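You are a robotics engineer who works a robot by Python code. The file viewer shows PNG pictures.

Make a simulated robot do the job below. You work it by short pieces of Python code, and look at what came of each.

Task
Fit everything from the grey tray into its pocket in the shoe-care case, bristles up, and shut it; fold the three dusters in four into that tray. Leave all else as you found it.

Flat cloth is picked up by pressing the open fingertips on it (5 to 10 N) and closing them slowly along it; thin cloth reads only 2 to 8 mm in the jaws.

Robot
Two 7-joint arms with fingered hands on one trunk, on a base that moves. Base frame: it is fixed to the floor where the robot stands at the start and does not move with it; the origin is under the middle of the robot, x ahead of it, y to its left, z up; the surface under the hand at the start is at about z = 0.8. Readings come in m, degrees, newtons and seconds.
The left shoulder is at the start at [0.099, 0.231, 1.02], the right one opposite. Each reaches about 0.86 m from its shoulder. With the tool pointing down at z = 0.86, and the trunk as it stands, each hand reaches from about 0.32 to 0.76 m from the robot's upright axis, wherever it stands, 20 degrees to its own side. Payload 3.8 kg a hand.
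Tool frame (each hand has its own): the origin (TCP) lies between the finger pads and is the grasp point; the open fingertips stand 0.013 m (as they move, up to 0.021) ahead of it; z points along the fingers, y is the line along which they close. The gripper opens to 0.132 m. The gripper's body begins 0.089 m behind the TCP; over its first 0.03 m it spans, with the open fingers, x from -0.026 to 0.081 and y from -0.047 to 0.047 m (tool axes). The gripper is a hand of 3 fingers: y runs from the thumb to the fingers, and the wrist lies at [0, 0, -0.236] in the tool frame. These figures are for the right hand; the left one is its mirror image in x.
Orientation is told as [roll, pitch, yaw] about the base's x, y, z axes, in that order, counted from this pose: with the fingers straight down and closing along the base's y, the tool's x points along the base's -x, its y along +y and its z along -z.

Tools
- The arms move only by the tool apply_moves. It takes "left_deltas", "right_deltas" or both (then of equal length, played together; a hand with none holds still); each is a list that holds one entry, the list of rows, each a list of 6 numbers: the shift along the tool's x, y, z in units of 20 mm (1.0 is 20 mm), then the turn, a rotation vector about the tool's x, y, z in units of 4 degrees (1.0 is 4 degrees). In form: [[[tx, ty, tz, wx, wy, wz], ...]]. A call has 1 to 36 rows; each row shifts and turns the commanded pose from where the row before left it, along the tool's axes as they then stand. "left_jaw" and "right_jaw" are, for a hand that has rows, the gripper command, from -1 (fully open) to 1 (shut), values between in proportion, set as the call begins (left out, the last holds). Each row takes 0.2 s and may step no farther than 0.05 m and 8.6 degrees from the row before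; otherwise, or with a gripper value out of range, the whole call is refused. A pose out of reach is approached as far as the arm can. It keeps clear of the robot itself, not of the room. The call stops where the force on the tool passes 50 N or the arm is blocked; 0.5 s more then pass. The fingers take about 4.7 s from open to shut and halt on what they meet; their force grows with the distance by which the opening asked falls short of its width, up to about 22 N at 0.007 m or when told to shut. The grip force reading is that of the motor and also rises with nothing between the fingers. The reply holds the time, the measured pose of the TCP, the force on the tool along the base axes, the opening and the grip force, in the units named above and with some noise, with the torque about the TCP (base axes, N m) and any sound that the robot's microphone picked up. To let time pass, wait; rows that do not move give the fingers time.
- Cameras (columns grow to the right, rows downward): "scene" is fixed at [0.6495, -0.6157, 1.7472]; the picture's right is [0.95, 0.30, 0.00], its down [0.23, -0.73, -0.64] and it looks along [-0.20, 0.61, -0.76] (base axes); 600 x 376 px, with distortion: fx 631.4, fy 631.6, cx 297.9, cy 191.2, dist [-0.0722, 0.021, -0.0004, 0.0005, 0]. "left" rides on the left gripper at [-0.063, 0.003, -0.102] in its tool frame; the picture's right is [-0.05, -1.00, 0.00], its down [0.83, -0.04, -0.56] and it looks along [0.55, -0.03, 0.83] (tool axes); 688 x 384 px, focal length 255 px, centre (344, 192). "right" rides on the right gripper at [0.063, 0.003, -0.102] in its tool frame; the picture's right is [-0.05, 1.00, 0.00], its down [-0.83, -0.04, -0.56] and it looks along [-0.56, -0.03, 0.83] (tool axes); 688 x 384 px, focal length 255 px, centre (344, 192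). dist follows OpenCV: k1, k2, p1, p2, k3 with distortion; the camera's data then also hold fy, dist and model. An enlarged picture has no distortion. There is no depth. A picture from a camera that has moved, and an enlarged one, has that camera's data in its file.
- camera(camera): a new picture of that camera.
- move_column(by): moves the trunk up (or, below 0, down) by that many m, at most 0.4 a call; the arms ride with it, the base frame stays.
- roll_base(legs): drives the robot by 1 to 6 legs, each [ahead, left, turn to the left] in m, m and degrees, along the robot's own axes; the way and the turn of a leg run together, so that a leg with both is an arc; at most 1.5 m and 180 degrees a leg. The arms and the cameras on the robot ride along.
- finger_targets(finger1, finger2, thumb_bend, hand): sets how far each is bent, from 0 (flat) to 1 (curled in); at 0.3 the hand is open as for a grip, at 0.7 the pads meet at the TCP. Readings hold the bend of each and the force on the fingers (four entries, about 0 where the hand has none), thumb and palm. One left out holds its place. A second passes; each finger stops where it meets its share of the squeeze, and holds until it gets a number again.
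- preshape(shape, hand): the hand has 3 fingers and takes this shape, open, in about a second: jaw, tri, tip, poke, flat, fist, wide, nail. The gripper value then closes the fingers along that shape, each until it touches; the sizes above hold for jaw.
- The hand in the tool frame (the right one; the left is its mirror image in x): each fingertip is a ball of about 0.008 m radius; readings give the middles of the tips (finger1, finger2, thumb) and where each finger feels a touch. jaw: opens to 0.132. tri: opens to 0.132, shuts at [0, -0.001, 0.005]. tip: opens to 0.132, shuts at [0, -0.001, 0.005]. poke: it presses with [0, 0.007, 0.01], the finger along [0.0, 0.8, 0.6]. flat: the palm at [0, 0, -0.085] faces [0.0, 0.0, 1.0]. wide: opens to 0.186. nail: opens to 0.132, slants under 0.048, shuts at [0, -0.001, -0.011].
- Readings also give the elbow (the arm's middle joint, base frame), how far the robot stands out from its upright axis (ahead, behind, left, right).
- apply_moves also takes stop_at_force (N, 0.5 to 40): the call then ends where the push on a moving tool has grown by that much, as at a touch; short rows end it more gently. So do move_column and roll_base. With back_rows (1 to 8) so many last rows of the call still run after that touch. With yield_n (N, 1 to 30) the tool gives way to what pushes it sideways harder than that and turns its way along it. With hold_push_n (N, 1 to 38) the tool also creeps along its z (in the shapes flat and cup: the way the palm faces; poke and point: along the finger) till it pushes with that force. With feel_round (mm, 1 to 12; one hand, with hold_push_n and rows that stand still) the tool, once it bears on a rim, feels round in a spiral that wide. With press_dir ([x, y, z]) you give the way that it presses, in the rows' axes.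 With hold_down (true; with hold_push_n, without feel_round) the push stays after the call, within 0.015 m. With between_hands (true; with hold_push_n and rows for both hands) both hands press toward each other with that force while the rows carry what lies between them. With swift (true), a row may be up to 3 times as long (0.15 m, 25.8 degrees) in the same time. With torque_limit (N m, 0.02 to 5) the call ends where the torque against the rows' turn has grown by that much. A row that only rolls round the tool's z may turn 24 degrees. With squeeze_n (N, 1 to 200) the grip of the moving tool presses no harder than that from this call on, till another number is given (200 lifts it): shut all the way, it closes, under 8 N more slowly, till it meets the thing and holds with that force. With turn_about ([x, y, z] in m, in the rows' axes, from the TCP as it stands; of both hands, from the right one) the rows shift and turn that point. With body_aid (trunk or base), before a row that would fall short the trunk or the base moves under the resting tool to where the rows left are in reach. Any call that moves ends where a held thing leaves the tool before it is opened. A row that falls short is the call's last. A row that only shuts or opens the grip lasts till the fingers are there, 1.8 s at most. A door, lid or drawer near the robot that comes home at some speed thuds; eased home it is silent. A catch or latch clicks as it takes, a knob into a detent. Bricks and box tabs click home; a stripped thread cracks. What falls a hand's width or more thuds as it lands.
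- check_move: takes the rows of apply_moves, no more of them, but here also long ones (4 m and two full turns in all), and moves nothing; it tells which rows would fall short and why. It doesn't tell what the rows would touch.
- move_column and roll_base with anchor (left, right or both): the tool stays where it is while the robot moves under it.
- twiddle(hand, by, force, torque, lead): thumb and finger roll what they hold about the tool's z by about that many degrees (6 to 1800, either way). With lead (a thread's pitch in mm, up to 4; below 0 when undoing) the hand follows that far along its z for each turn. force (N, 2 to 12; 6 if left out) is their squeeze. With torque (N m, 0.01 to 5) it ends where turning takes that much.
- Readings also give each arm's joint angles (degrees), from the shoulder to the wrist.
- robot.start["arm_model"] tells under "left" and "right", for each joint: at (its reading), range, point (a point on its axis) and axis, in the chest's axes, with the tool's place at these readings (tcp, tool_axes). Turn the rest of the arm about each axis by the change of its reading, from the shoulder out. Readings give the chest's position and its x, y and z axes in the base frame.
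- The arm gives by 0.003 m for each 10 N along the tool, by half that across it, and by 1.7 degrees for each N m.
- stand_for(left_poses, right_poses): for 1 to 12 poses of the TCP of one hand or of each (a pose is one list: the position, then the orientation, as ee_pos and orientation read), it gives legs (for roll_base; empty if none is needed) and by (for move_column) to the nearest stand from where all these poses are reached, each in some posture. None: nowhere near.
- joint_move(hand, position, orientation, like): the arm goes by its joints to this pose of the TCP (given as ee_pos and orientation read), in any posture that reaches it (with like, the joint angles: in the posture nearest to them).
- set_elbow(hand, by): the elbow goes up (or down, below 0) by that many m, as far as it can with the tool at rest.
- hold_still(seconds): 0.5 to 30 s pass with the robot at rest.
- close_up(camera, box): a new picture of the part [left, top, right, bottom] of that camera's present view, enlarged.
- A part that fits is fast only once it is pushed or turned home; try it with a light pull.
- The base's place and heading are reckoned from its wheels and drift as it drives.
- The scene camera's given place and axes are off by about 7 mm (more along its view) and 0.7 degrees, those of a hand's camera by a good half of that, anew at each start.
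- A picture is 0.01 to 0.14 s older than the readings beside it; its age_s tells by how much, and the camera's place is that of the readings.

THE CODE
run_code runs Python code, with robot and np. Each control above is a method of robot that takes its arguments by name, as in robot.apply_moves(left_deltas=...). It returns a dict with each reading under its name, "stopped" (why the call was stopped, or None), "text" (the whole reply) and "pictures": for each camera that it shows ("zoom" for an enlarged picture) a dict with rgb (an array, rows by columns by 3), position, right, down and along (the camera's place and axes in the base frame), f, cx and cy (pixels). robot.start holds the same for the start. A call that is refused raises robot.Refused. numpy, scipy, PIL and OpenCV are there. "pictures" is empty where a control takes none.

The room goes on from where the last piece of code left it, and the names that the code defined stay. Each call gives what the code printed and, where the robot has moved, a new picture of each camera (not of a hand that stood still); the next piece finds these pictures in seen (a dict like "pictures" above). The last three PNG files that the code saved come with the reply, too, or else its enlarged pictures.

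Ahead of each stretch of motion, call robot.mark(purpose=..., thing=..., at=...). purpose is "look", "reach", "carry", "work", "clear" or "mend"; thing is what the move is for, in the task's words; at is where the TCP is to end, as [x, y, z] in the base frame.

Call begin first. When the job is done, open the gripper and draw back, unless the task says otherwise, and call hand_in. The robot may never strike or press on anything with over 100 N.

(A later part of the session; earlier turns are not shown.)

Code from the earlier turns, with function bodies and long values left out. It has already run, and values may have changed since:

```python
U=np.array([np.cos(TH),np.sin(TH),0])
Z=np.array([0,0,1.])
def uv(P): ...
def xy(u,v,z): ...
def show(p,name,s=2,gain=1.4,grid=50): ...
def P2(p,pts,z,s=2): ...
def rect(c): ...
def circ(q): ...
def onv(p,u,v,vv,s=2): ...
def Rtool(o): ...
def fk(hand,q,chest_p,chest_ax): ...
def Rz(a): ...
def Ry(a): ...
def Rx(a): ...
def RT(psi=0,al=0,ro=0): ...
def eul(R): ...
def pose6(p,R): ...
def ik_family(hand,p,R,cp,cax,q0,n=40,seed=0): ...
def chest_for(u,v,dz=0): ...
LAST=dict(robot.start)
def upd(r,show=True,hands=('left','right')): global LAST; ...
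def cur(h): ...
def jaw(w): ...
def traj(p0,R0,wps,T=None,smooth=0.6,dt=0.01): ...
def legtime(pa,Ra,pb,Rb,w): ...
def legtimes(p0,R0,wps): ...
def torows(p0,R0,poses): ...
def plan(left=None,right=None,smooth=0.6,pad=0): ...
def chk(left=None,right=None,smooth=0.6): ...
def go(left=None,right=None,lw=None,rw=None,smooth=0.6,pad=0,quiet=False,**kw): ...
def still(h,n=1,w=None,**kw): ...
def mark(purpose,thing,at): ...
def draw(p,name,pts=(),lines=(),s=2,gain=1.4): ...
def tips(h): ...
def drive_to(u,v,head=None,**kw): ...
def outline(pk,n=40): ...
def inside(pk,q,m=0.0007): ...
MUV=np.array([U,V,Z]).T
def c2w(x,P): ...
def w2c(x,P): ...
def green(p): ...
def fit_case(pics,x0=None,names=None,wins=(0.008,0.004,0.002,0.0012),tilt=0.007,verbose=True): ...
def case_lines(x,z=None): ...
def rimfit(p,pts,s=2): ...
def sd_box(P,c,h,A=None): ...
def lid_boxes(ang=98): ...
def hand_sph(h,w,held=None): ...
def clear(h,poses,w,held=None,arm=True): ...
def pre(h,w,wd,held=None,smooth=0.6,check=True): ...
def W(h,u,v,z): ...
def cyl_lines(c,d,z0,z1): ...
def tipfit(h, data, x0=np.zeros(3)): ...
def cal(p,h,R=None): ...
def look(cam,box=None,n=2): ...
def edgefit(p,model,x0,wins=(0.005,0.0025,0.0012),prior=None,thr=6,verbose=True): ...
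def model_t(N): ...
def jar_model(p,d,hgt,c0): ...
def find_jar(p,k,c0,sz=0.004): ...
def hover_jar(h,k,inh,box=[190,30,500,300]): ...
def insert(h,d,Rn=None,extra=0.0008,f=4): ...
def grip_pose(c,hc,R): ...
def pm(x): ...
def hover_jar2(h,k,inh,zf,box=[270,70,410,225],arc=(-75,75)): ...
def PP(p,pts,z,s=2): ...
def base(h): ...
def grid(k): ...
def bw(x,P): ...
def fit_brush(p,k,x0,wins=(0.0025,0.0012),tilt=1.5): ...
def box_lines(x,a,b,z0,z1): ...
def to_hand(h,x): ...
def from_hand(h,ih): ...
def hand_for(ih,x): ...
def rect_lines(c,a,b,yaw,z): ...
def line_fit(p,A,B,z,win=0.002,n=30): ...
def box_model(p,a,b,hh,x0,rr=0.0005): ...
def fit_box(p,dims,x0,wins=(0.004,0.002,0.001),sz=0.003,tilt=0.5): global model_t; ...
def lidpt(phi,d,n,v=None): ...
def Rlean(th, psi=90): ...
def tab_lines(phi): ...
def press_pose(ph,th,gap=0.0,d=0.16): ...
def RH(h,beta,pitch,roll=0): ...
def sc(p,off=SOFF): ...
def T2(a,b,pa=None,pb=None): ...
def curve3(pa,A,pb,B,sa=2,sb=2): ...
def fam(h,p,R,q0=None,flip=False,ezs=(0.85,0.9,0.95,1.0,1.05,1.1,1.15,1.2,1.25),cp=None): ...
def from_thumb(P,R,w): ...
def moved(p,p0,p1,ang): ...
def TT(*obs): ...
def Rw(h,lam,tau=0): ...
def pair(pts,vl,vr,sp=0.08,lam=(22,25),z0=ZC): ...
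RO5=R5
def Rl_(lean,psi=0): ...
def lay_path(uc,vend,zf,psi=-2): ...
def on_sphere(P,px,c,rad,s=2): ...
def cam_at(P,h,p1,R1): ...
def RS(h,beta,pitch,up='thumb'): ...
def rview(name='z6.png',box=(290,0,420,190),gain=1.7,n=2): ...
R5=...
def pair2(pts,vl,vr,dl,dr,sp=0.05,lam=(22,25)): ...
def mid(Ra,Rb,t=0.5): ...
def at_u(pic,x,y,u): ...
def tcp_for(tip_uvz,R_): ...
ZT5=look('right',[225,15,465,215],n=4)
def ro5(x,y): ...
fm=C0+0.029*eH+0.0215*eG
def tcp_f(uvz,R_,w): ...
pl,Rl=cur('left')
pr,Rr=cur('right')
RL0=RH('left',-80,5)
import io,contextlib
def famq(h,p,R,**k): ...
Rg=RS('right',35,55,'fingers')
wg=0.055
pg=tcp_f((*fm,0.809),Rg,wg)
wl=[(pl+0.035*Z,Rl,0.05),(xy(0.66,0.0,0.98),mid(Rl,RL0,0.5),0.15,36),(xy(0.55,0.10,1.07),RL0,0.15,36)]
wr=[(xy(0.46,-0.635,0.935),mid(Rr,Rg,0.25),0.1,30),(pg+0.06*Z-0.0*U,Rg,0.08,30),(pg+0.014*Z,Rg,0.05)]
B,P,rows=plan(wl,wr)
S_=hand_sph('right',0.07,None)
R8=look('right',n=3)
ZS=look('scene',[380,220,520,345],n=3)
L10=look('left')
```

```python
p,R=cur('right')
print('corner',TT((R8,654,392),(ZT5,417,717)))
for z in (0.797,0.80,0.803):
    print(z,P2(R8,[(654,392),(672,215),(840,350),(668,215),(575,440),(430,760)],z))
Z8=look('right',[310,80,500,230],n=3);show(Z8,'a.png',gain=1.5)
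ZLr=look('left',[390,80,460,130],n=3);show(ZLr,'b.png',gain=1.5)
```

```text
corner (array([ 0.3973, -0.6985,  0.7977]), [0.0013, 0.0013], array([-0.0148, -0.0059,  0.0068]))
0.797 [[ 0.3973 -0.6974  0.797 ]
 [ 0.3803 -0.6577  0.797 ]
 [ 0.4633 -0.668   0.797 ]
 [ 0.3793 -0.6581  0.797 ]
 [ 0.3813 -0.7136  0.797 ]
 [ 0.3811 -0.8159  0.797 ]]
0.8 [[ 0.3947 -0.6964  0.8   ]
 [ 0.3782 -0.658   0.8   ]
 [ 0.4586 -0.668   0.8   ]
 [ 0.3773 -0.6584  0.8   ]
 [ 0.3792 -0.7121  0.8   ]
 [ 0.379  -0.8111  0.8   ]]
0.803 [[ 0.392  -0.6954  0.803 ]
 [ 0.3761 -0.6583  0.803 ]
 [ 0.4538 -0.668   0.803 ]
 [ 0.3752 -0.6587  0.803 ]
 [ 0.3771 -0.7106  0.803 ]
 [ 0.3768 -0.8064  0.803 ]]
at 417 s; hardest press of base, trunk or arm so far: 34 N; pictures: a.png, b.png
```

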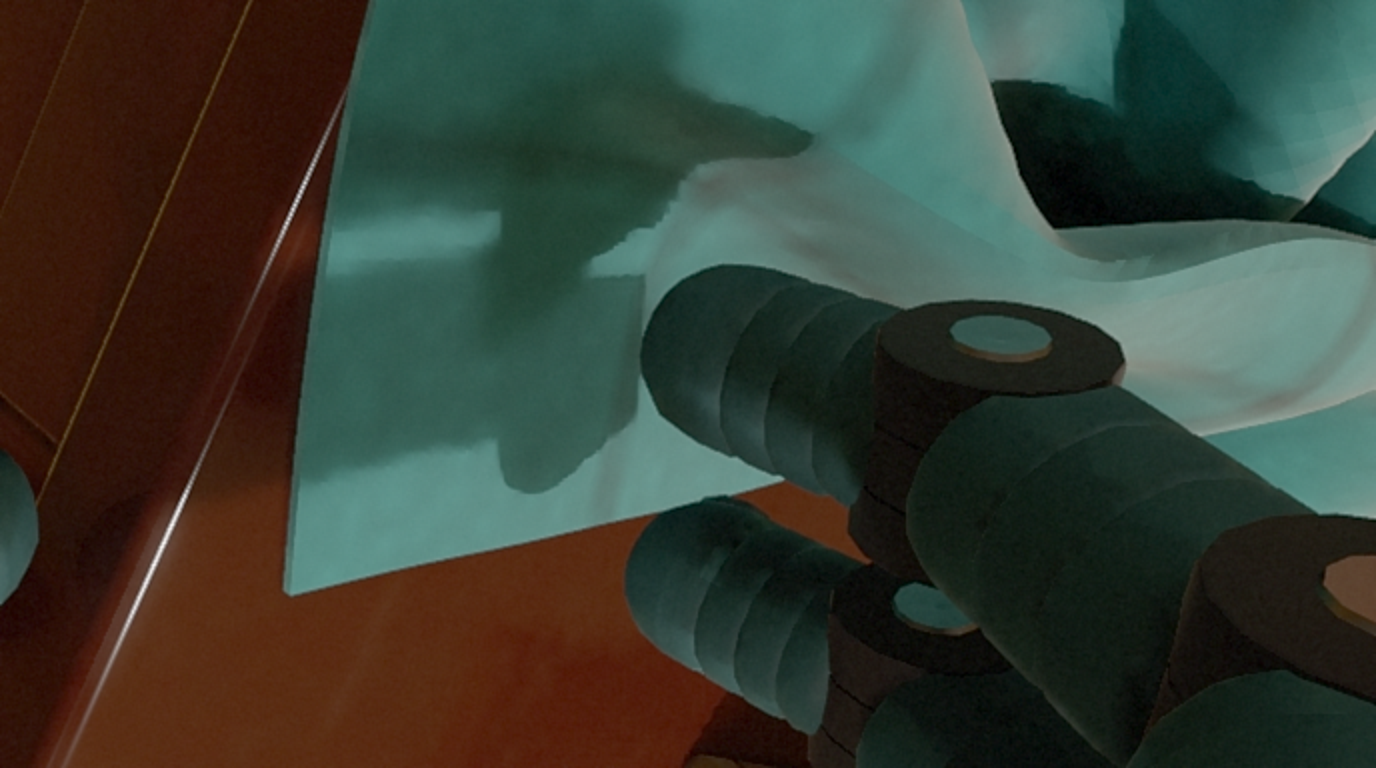

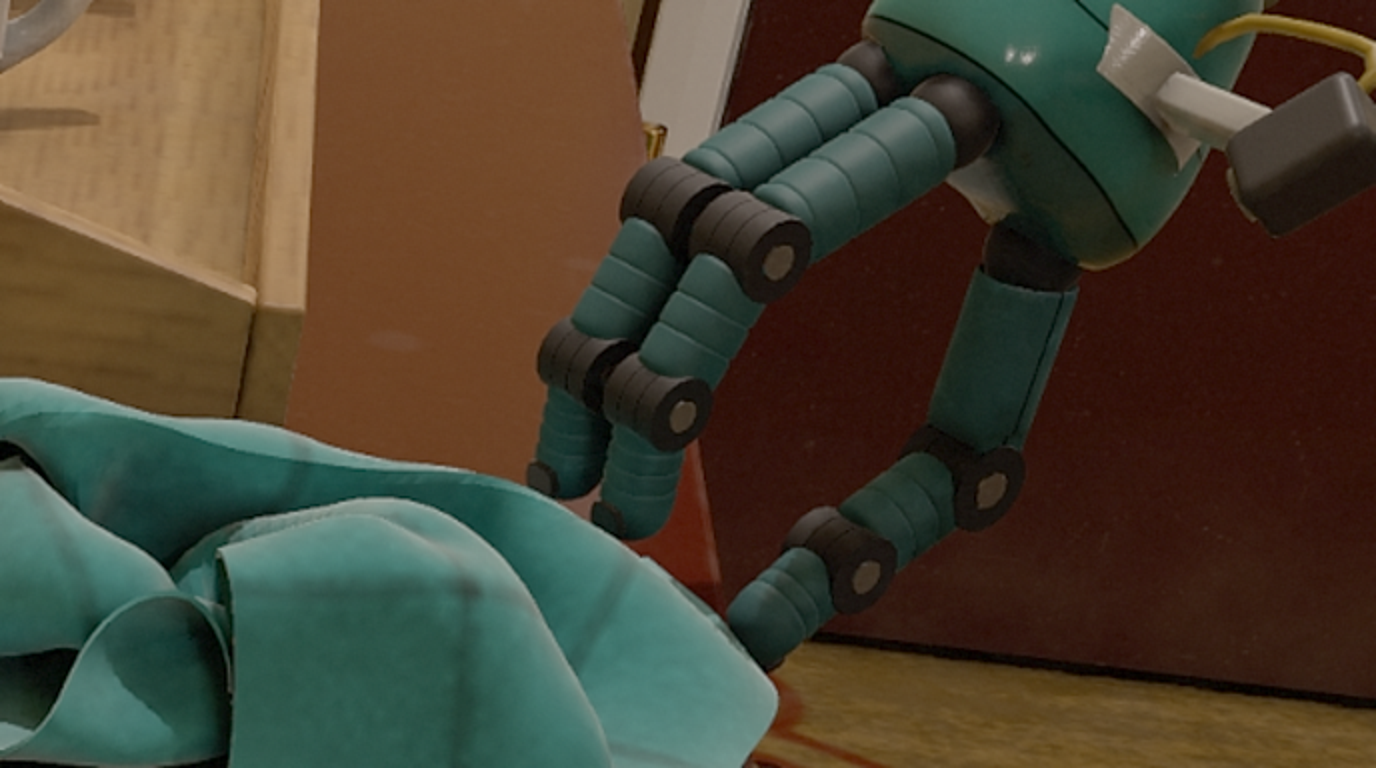

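```python
p,R=cur('right');pb,Rb_=base('right')
r=go(right=[(pb-0.012*Z,Rg,0.02),(pb-0.022*Z,Rg,0.007)],stop_at_force=2.0,smooth=0.1)
print(np.round([uv(t) for t in tips('right')],4),LAST.get('right_touch'))
R8=look('right',n=2);show(R8,'a.png',gain=1.6)
```

```text
t=419.0 stopped=stopped in row 10 (right hand): the force on the tool changed by as much as was asked; the commanded pose now lies on the row's line, as far along as the tool got
  right uv [ 0.3898 -0.6859  0.7881] ro/al/psi [ 34.9  -0.1 -55.3] F [0.0, 0.4, 0.5] w 0.0551 gf 0.0 ff [0.1, 0.1, 0.1, 0.1, 0.1, 0.0] elb [ 0.058 -0.571  1.047] q [ 130  146 -118   85  134  -68  -81]
  TEXT: right joints allow a turn about the tool's z of: [270.0, -90.0] | hardest press of base, trunk or arm so far: 34 N | stops so far: 1 | stopped in row 10 (right hand): the force on the tool changed by as much as was asked; the commanded pose now lies on the row's line, as far along as the tool got
[[ 0.4087 -0.6575  0.8044]
 [ 0.4212 -0.6779  0.8045]
 [ 0.3674 -0.7015  0.7639]] [None, None, [0.0032, -0.0398, 0.0122]]
at 419 s; hardest press of base, trunk or arm so far: 34 N; pictures: scene, right, a.png
```

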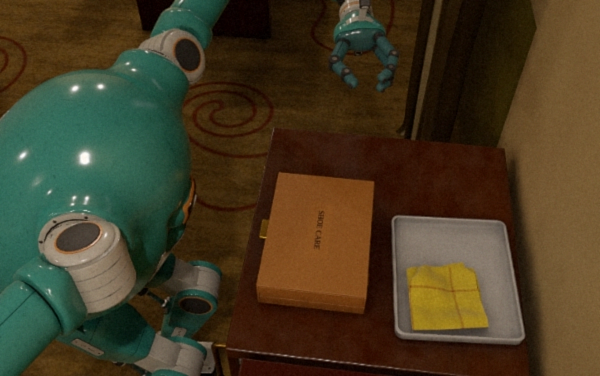

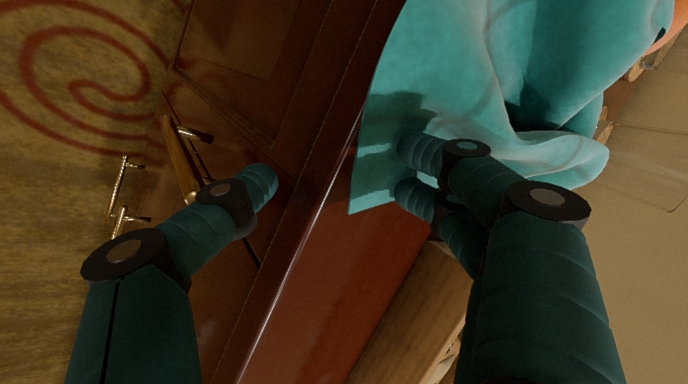

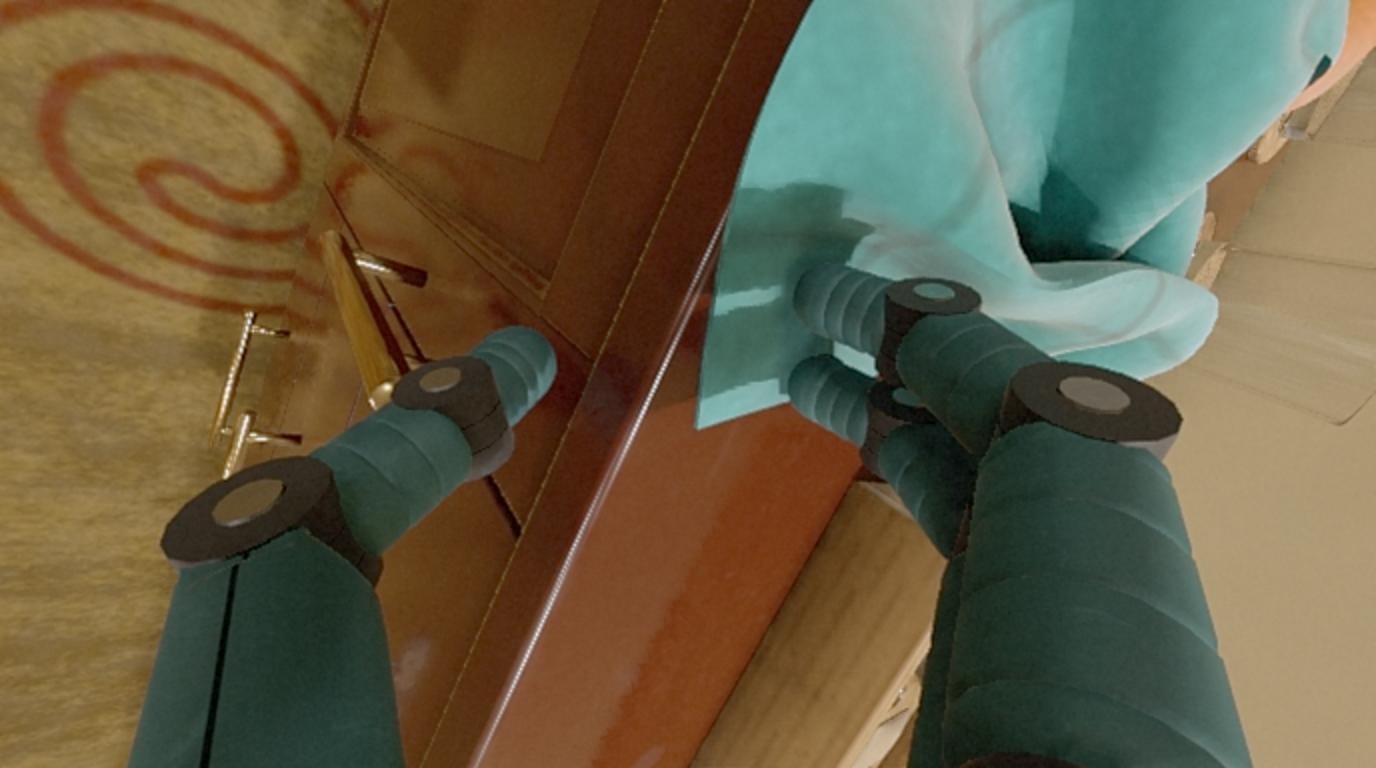

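```python
w1=0.018
p1=tcp_f((0.390,-0.6852,0.8035),Rg,w1);p,R=cur('right');L_=np.linalg.norm(p1-p);print(uv(p1),L_)
mark('work','teal duster',p1)
r=go(right=[(p1,Rg,L_/1.3)],rw=w1,smooth=0.1,squeeze_n=12)
print(np.round([uv(t) for t in tips('right')],4),LAST.get('right_touch'))
R8=look('right',n=2);show(R8,'a.png',gain=1.6);ZLr=look('left',[390,90,460,140],n=3);show(ZLr,'b.png',gain=1.5)
```

```text
[ 0.3762 -0.6948  0.7978] 0.018905426952966316
t=420.9 stopped=None
  right uv [ 0.3769 -0.694   0.7983] ro/al/psi [ 35.5   0.2 -54.7] F [0.7, 0.7, 4.1] w 0.0184 gf 10.0 ff [0.1, 0.1, 0.0, 0.1, 0.0, 0.0] elb [ 0.055 -0.569  1.047] q [ 130  146 -117   83  135  -71  -84]
  TEXT: right joints allow a turn about the tool's z of: [270.0, -90.0] | hardest press of base, trunk or arm so far: 34 N | stops so far: 1
[[ 0.3829 -0.6757  0.8039]
 [ 0.3969 -0.6953  0.8045]
 [ 0.3706 -0.6991  0.7924]] [None, None, [0.0032, -0.0398, 0.0122]]
at 422 s; hardest press of base, trunk or arm so far: 34 N; pictures: scene, right, a.png, b.png
```

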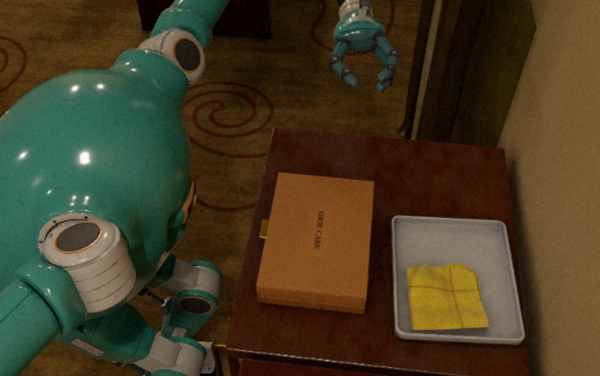

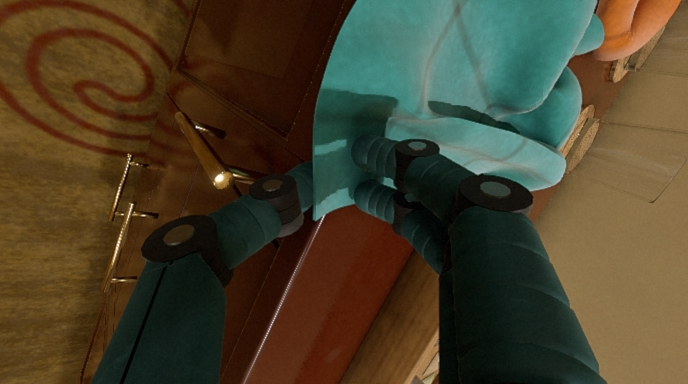

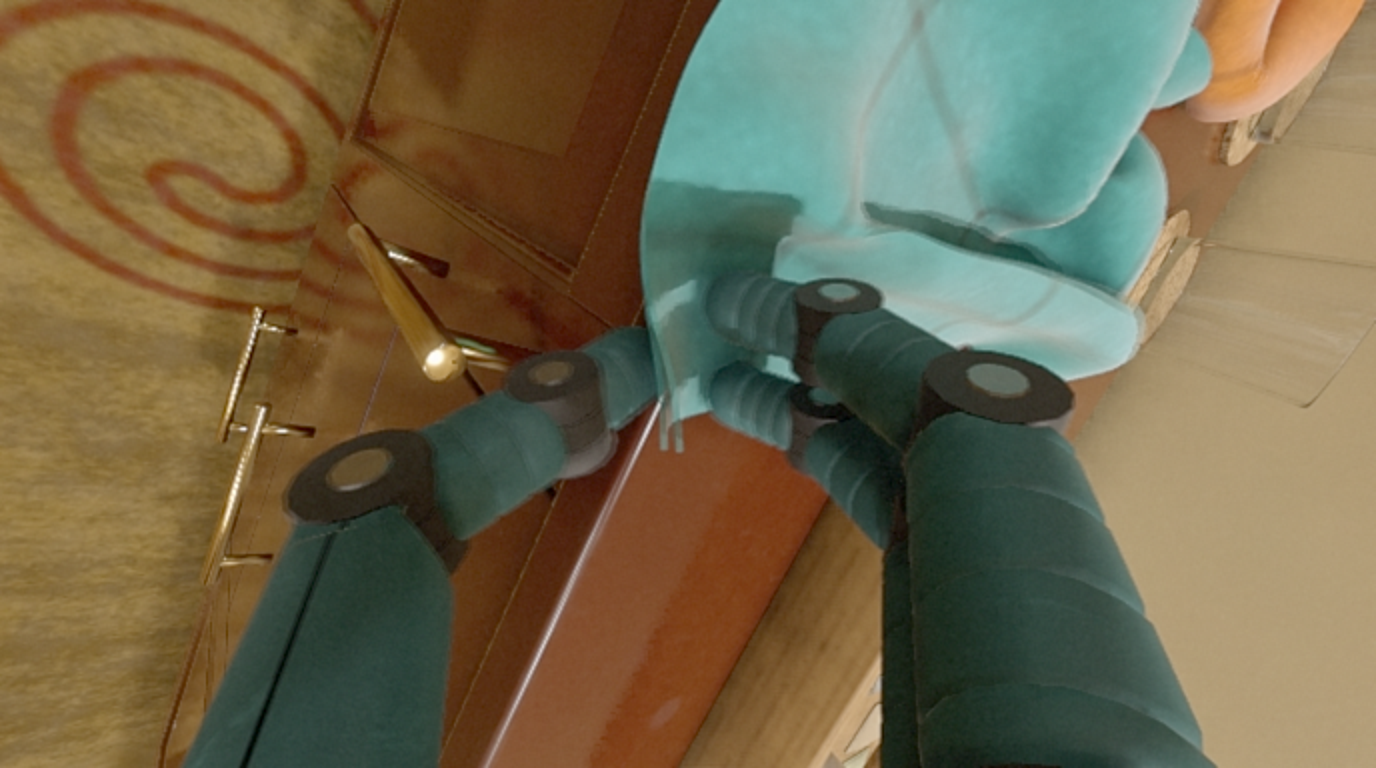

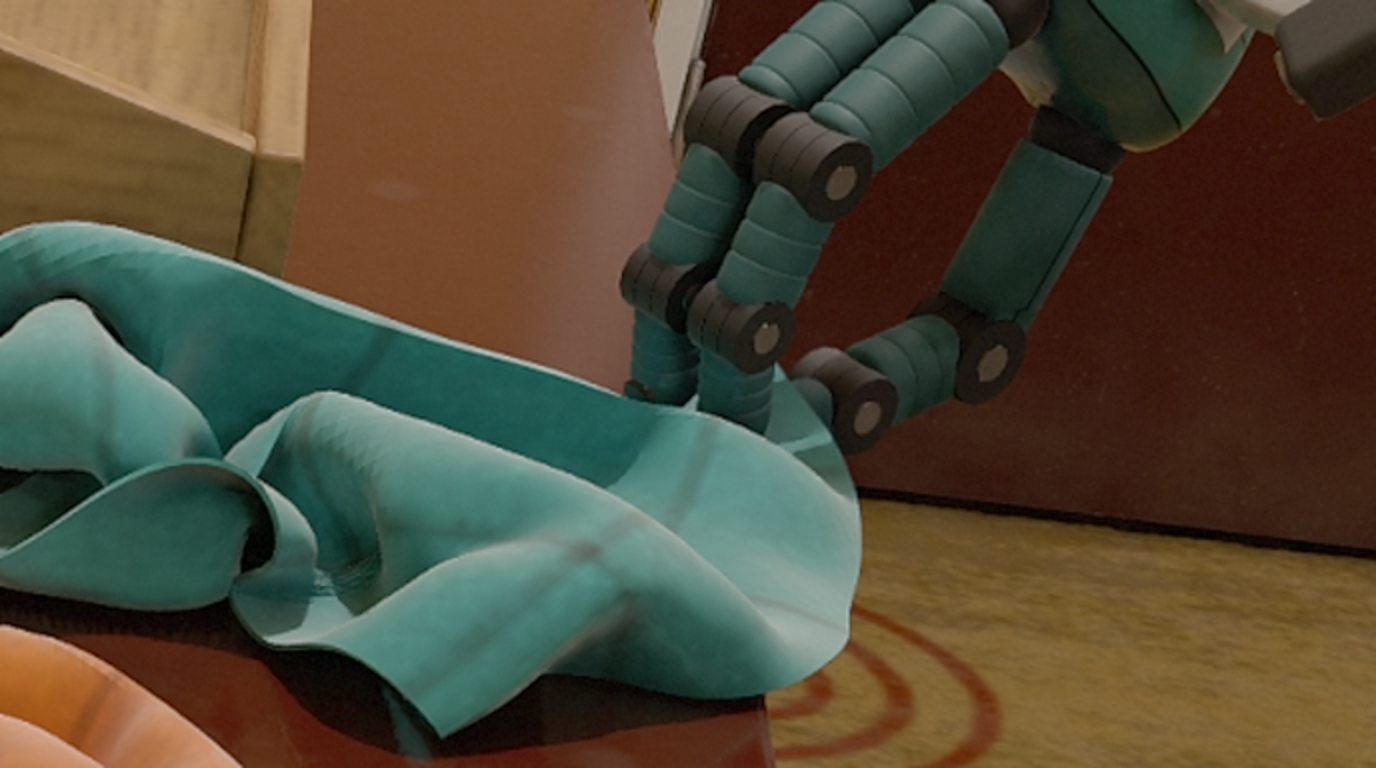

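```python
p2=tcp_f((0.383,-0.690,0.8055),Rg,0.0);p,R=cur('right');L_=np.linalg.norm(p2-p);print(uv(p2),L_)
r=go(right=[(p2,Rg,L_/0.8)],rw=0,smooth=0.1,pad=3,squeeze_n=12)
print(np.round([uv(t) for t in tips('right')],4),LAST['right_fingertips'])
R8=look('right',n=2);show(R8,'a.png',gain=1.6);ZLr=look('left',[390,90,460,140],n=2);show(ZLr,'b.png',gain=1.5)
```

```text
[ 0.3753 -0.6954  0.805 ] 0.0070337790558344425
t=423.8 stopped=None
  right uv [ 0.375  -0.6952  0.8049] ro/al/psi [ 35.3   0.3 -54.8] F [-0.7, -0.7, 0.6] w 0.0023 gf 5.4 ff [0.0, 0.1, 0.1, 0.0, 1.3, 0.1] elb [ 0.054 -0.568  1.049] q [ 129  146 -116   83  135  -72  -83]
  TEXT: right joints allow a turn about the tool's z of: [270.0, -90.0] | hardest press of base, trunk or arm so far: 34 N | stops so far: 1
[[ 0.3749 -0.6802  0.8062]
 [ 0.3898 -0.6999  0.8069]
 [ 0.3722 -0.6973  0.7993]] [[0.0123, 0.0077, 0.0039], [-0.0124, 0.0089, 0.0038], [-0.0001, -0.0061, 0.0026]]
at 424 s; hardest press of base, trunk or arm so far: 34 N; pictures: scene, right, a.png, b.png
```

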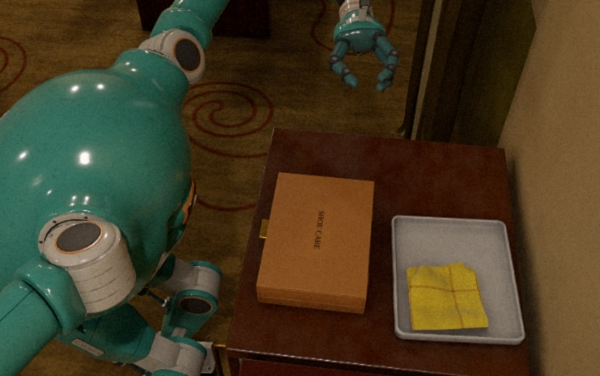

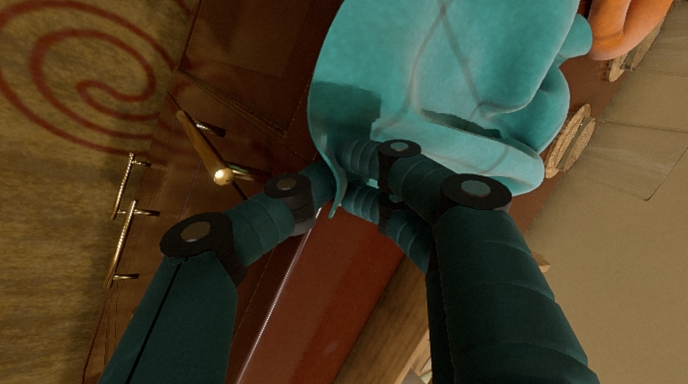

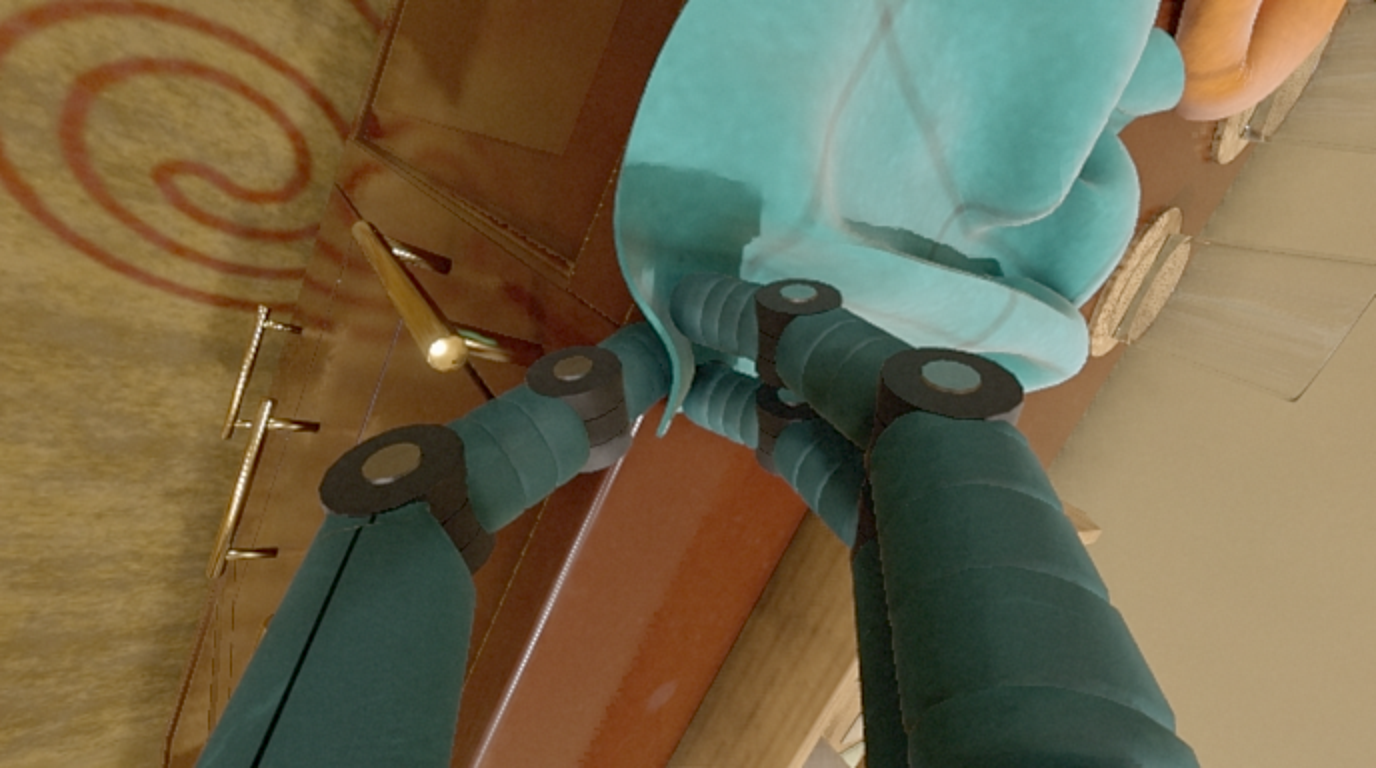

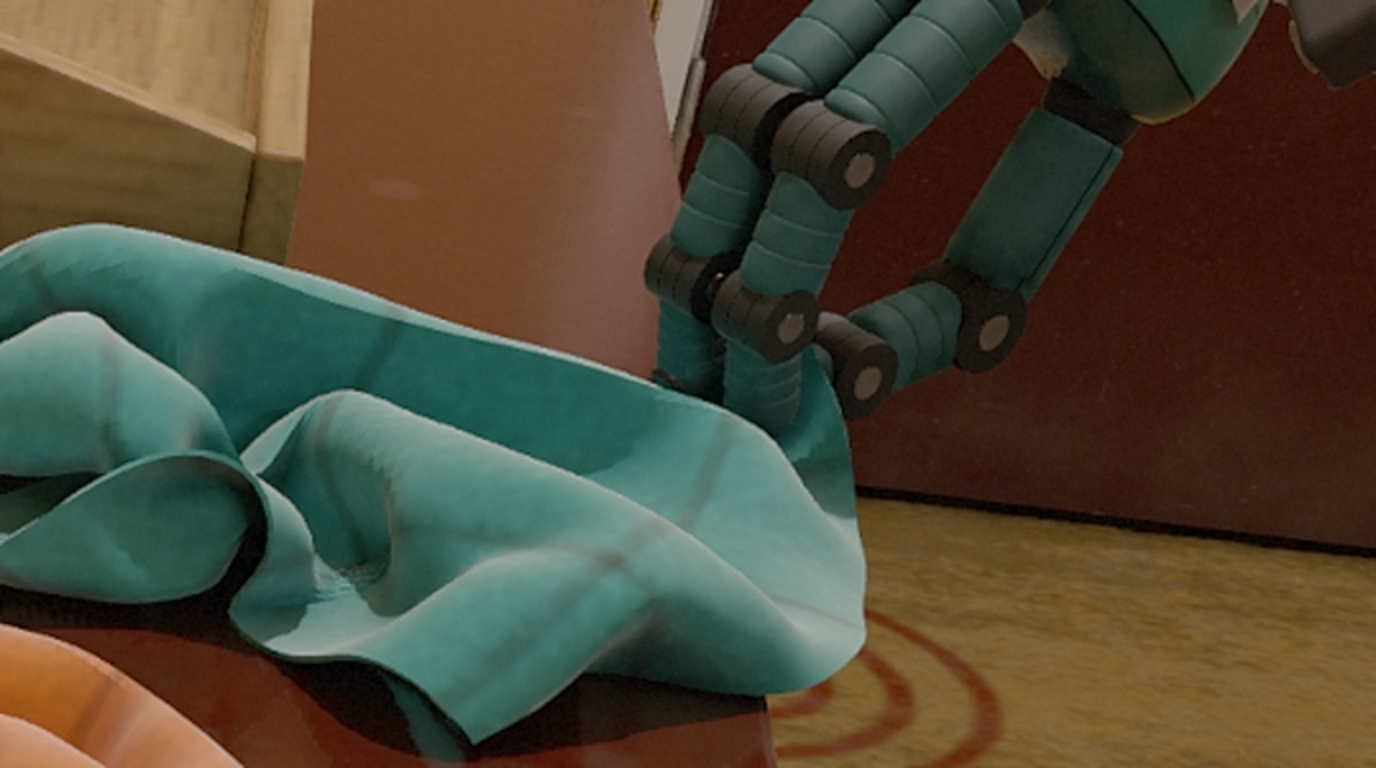

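```python
p,R=base('right');RHANG=RT(-130,40)
w0=[(p+0.012*Z-0.002*U,Rg,0.015)]
wr=[(xy(0.42,-0.67,0.92),mid(Rg,RHANG,0.15),0.10,30),(xy(0.46,-0.63,1.15),mid(Rg,RHANG,0.55),0.15,30),(xy(0.50,-0.50,1.225),mid(Rg,RHANG,0.8),0.15,30),(xy(0.58,-0.085,1.24),RHANG,0.16,30)]
cm=chk(right=w0+wr)
if 'every row' in cm['text']:
    mark('carry','teal duster',wr[-1][0])
    r=go(right=w0,rw=0,smooth=0.1,pad=1,squeeze_n=15);print(LAST['right_fingertips'])
    if LAST['right_grip_force']>9:
        r=go(right=wr,squeeze_n=15,pad=3)
    R9=look('right');L10=look('left');S=look('scene');show(L10,'a.png');show(R9,'b.png');show(S,'c.png')
```

```text
40 rows: right hand would fall short: row 33, 34, 35, 36 (row 33: joint 2 at its end (1 is at the shoulder); short by 0.012 m and 0.0 degrees; another posture of the arm reaches the last pose; with body_aid the robot looks for a place from which the rows are in reach)
right fingertips at the last pose, as now bent (base frame): [[0.6, 0.028, 1.243], [0.591, 0.012, 1.227], [0.583, 0.027, 1.236]]
at 424 s; hardest press of base, trunk or arm so far: 34 N; pictures: scene
```

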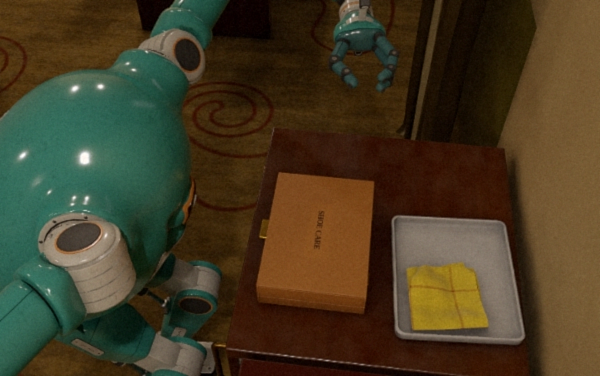

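```python
for p_,R_,*_ in wr:
    print(np.round(uv(p_),2),'wrist',np.round(uv(p_-0.236*R_[:,2]),2));print(famq('right',p_,R_,ezs=(0.95,1.0,1.05,1.1,1.15,1.2,1.25,1.3)),end='')
print(famq('right',wr[-1][0],RHANG,q0=[130,80,-80,90,140,-90,60],ezs=(0.95,1.0,1.05,1.1,1.15,1.2,1.25,1.3)))
print(famq('right',xy(0.568,-0.133,1.11),Rw('right',25),q0=[130,80,-80,90,140,-90,60],ezs=(0.95,1.0,1.05,1.1,1.15,1.2,1.25,1.3)))
```

```text
[ 0.42 -0.67  0.92] wrist [ 0.31 -0.75  1.11]
    [ 170  145 -101   83  103 -107  -43] [ 0.12 -0.59  0.97]
    [ 155  144 -100   83  113  -98  -46] [ 0.09 -0.58  1.  ]
    [135 142 -96  83 126 -88 -52] [ 0.08 -0.58  1.05]
    [115 142 -92  83 140 -80 -59] [ 0.08 -0.57  1.1 ]
    [ 93 142 -88  83 156 -74 -70] [ 0.09 -0.55  1.15]
    [ 83 142 -86  83 164 -72 -75] [ 0.11 -0.54  1.17]
[ 0.46 -0.63  1.15] wrist [ 0.36 -0.73  1.34]
    [  70  126  -18   46  138 -115  -11] [ 0.19 -0.56  1.16]
    [  56  136  -33   45  161 -109  -22] [ 0.19 -0.53  1.2 ]
[ 0.5  -0.5   1.23] wrist [ 0.4  -0.61  1.41]
[ 0.58 -0.09  1.24] wrist [ 0.48 -0.2   1.42]
    [ 140   47  -24   82   89 -115  114] [ 0.47 -0.34  1.16]
    [151  59 -49  83 106 -98 112] [ 0.43 -0.39  1.2 ]
    [170  66 -82  83 124 -83 104] [ 0.37 -0.42  1.25]
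    [ 140   47  -24   82   89 -115  114] [ 0.47 -0.34  1.16]
    [151  59 -49  83 106 -98 112] [ 0.43 -0.39  1.2 ]
    [170  66 -82  83 124 -83 104] [ 0.37 -0.42  1.25]

    [ 127   56  -33   86  113 -114   75] [ 0.47 -0.41  1.1 ]
    [ 140   66  -58   87  125 -101   67] [ 0.43 -0.44  1.15]
    [157  70 -85  87 136 -90  59] [ 0.4  -0.44  1.2 ]
    [ 170   69 -106   87  145  -85   51] [ 0.37 -0.44  1.23]
at 424 s; hardest press of base, trunk or arm so far: 34 N; pictures: none, as the robot has not moved
```

```python
def Rroll(b,pt,k): return mid(RS('right',b,pt,'fingers'),RH('right',b,pt),k)
for pos in ((0.47,-0.61,1.16),(0.53,-0.42,1.2)):
    for b,pt,k in ((35,30,0.5),(35,20,0.5),(20,30,0.5),(45,25,0.7),(20,15,0.5),(35,10,1.0)):
        R_=Rroll(b,pt,k);print(pos,b,pt,k);print(famq('right',xy(*pos),R_,q0=[140,110,-80,90,120,-80,0],ezs=(1.0,1.05,1.1,1.15,1.2)),end='')
```

```text
(0.47, -0.61, 1.16) 35 30 0.5
    [ 163  129  -76   73  124 -102    9] [ 0.16 -0.6   1.05]
    [123 134 -62  72 146 -91  -2] [ 0.11 -0.58  1.1 ]
    [100 140 -59  71 164 -86 -14] [ 0.1  -0.55  1.15]
(0.47, -0.61, 1.16) 35 20 0.5
    [170 134 -82  77 128 -95   8] [ 0.15 -0.6   1.02]
    [146 136 -75  77 142 -88   0] [ 0.11 -0.59  1.05]
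    [120 140 -70  76 161 -81 -11] [ 0.08 -0.57  1.1 ]
(0.47, -0.61, 1.16) 20 30 0.5
    [170 134 -76  88 111 -97  26] [ 0.15 -0.6   1.02]
    [147 137 -67  87 123 -88  21] [ 0.11 -0.59  1.05]
    [121 143 -61  86 140 -77  11] [ 0.07 -0.56  1.1 ]
    [108 147 -60  86 152 -72   3] [ 0.05 -0.54  1.13]
(0.47, -0.61, 1.16) 45 25 0.7
    [ 170  126  -84   64  130 -107   18] [ 0.18 -0.6   1.05]
    [123 130 -66  63 154 -98   5] [ 0.14 -0.58  1.1 ]
    [108 133 -62  62 164 -96   0] [ 0.13 -0.57  1.12]
(0.47, -0.61, 1.16) 20 15 0.5
    [157 145 -77  94 127 -74  17] [ 0.08 -0.58  1.  ]
    [145 147 -75  94 136 -69  11] [ 0.06 -0.57  1.03]
(0.47, -0.61, 1.16) 35 10 1.0
    [165 140 -85  81 139 -84  47] [ 0.12 -0.59  1.  ]
    [139 142 -80  80 158 -77  35] [ 0.08 -0.58  1.05]
(0.53, -0.42, 1.2) 35 30 0.5
    [170 121 -82 103 121 -83  41] [ 0.2  -0.59  1.07]
    [132 125 -52 102 131 -75  35] [ 0.16 -0.59  1.1 ]
    [100 135 -36 100 149 -65  22] [ 0.12 -0.56  1.15]
    [ 87 144 -35  99 164 -61  10] [ 0.09 -0.53  1.19]
(0.53, -0.42, 1.2) 35 20 0.5
    [163 128 -79 109 125 -69  37] [ 0.16 -0.6   1.05]
    [125 134 -55 108 143 -58  24] [ 0.11 -0.58  1.1 ]
    [103 143 -46 107 162 -52   9] [ 0.08 -0.55  1.15]
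(0.53, -0.42, 1.2) 20 30 0.5
    [170 121 -78 112 108 -84  60] [ 0.2  -0.59  1.08]
    [132 125 -47 111 117 -75  56] [ 0.16 -0.59  1.1 ]
    [103 138 -33 109 133 -60  45] [ 0.1  -0.55  1.15]
    [ 92 147 -32 109 147 -53  35] [ 0.07 -0.52  1.18]
(0.53, -0.42, 1.2) 45 25 0.7
    [170 123 -86  98 132 -80  45] [ 0.19 -0.59  1.07]
    [129 126 -56  97 145 -72  36] [ 0.16 -0.59  1.1 ]
    [ 99 135 -41  96 163 -66  22] [ 0.12 -0.56  1.15]
(0.53, -0.42, 1.2) 20 15 0.5
    [170 132 -81 122 105 -65  59] [ 0.16 -0.6   1.03]
    [151 134 -68 122 111 -58  56] [ 0.13 -0.59  1.05]
    [123 141 -52 121 127 -44  46] [ 0.07 -0.57  1.1 ]
    [111 147 -48 120 140 -38  36] [ 0.05 -0.54  1.13]
(0.53, -0.42, 1.2) 35 10 1.0
    [170 135 -88 114 125 -59  79] [ 0.15 -0.6   1.01]
    [146 136 -74 114 138 -51  70] [ 0.11 -0.59  1.05]
    [121 141 -61 113 158 -44  55] [ 0.08 -0.57  1.1 ]
at 424 s; hardest press of base, trunk or arm so far: 34 N; pictures: none, as the robot has not moved
```

```python
wr=[(xy(0.43,-0.665,0.93),Rroll(35,42,0.12),0.10,30),(xy(0.48,-0.61,1.15),Rroll(35,22,0.4),0.15,30),(xy(0.55,-0.43,1.19),Rroll(38,22,0.7),0.16,30),(xy(0.59,-0.22,1.225),Rroll(45,35,0.95),0.16,30),(xy(0.58,-0.085,1.24),RHANG,0.12,30)]
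cm=chk(right=w0+wr)
if cm['text'].startswith('every row'):
    mark('carry','teal duster',wr[-1][0])
    r=go(right=w0,rw=0,smooth=0.1,pad=1,squeeze_n=15);print(LAST['right_fingertips'])
    if LAST['right_grip_force']>9:
        r=go(right=wr,squeeze_n=15,pad=0)
    R9=look('right');L10=look('left');S=look('scene');show(L10,'a.png');show(R9,'b.png');show(S,'c.png')
```

```text
40 rows: every row is in reach
right fingertips at the last pose, as now bent (base frame): [[0.599, 0.028, 1.243], [0.591, 0.012, 1.228], [0.582, 0.027, 1.236]]
t=425.5 stopped=None
  right uv [ 0.373  -0.6957  0.8169] ro/al/psi [ 35.   -0.1 -55.3] F [0.3, 0.1, -0.2] w 0.0005 gf 9.1 ff [0.0, 0.0, 0.0, 0.0, 0.0, 0.0] elb [ 0.051 -0.566  1.059] q [ 126  147 -113   84  136  -72  -83]
  TEXT: right joints allow a turn about the tool's z of: [270.0, -90.0] | hardest press of base, trunk or arm so far: 34 N | stops so far: 1
[[0.0123, 0.0077, 0.0039], [-0.0114, 0.008, 0.0048], [-0.0006, -0.0038, 0.0029]]
t=433.1 stopped=None
  right uv [ 0.5782 -0.0838  1.239 ] ro/al/psi [  -0.2   40.3 -130.1] F [0.1, -0.1, -0.2] w 0.0 gf 14.7 ff [0.0, 0.0, 0.0, 0.0, 0.0, 0.0] elb [ 0.416 -0.403  1.208] q [154  61 -55  84 109 -95 111]
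  TEXT: right joints allow a turn about the tool's z of: [60.0, -280.0] | hardest press of base, trunk or arm so far: 34 N | stops so far: 1
at 434 s; hardest press of base, trunk or arm so far: 34 N; pictures: scene, right, a.png, b.png, c.png
```

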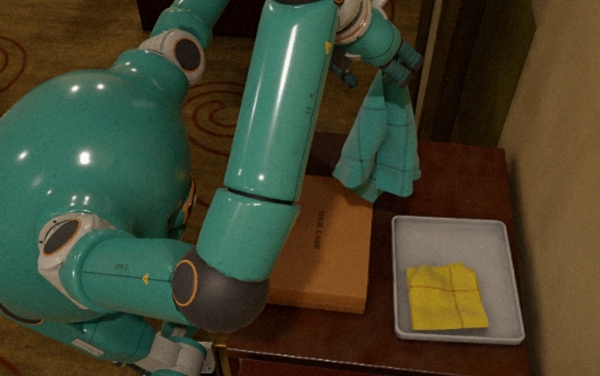

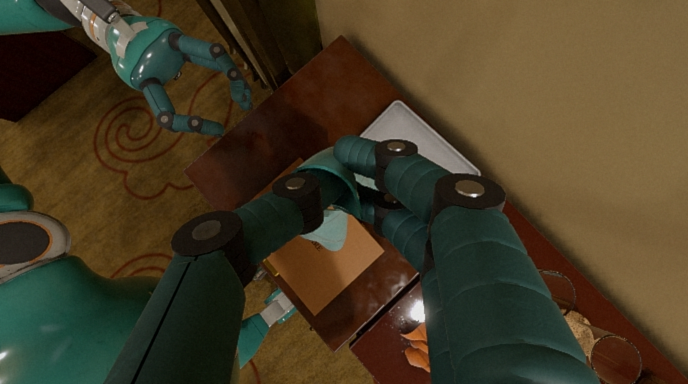

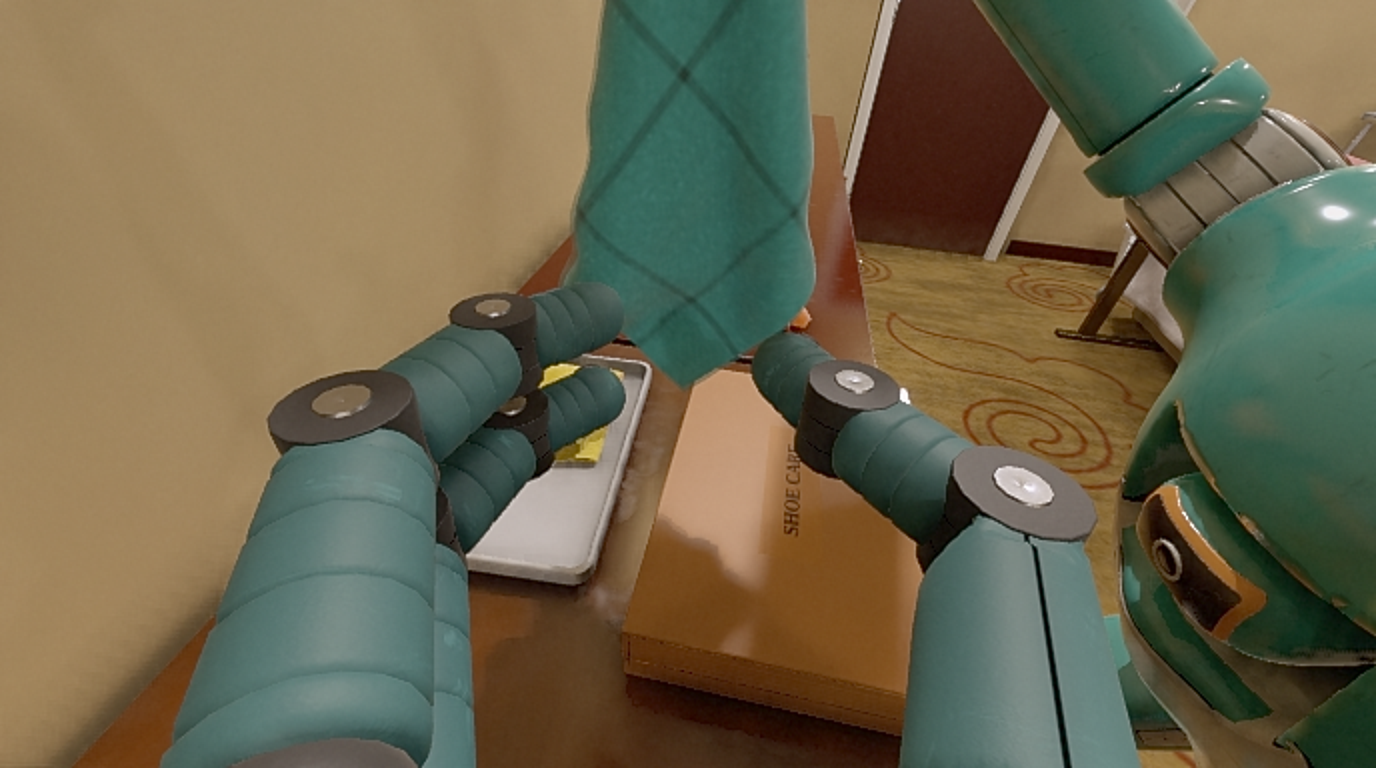

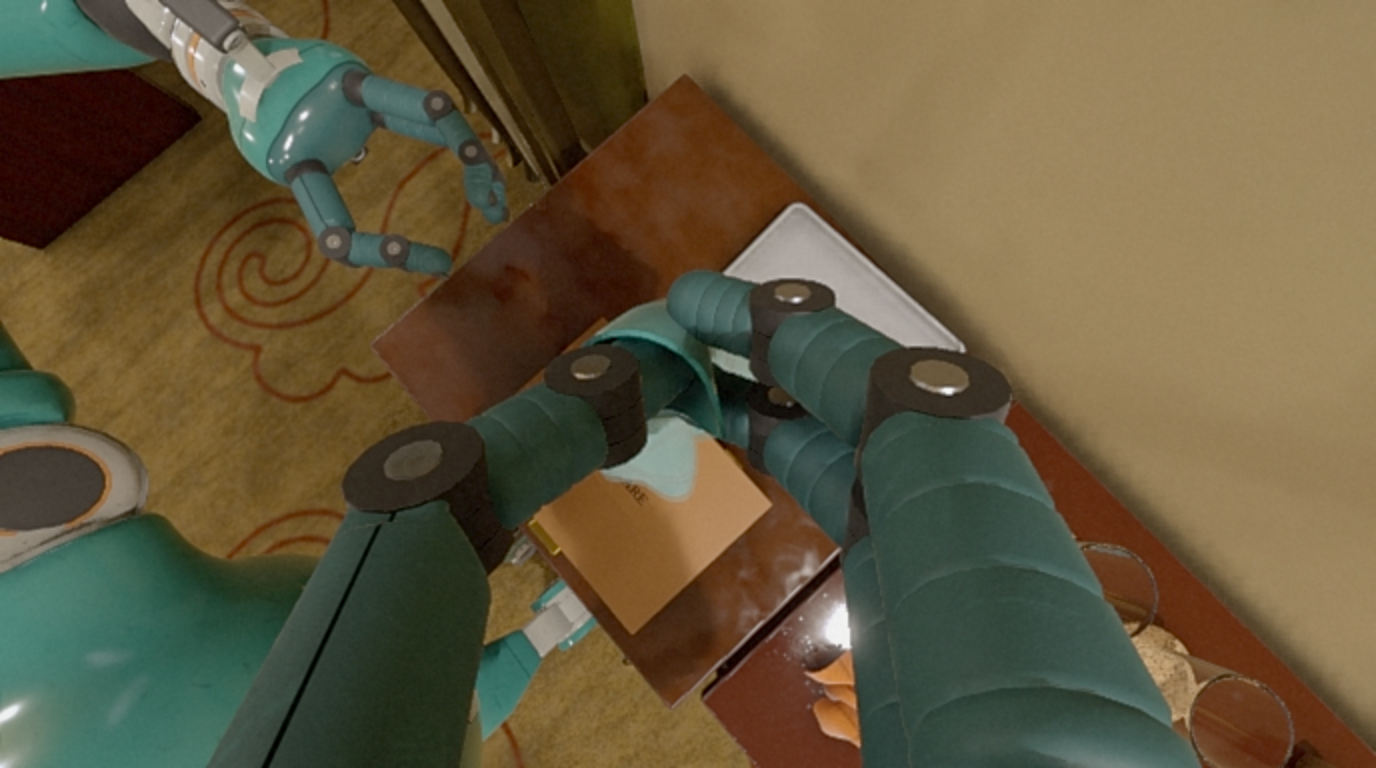

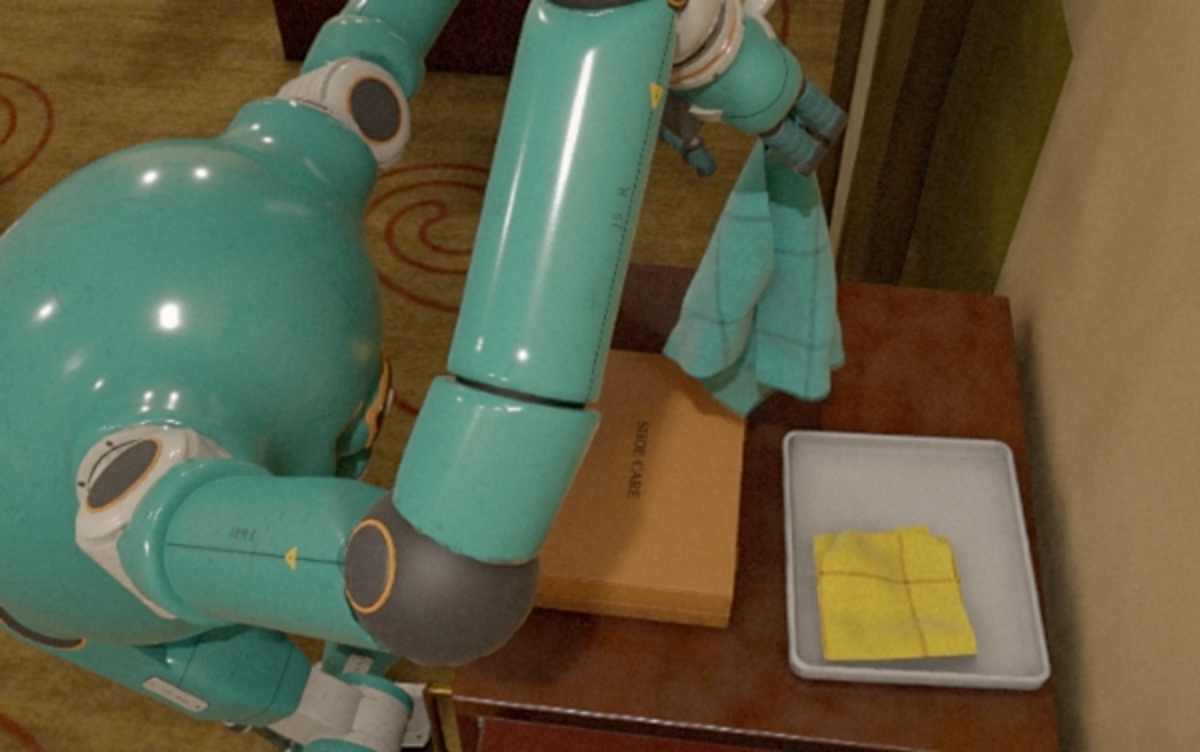

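```python
ZS=look('scene',[315,50,445,215],n=4);show(ZS,'c.png',s=2,gain=1.6)
ZR=look('right',[270,120,430,270],n=3);show(ZR,'b.png',gain=1.7)
ZL=look('left',[250,0,440,210],n=2);show(ZL,'a.png',gain=1.6)
```

```text
at 437 s; hardest press of base, trunk or arm so far: 34 N; pictures: c.png, b.png, a.png
```

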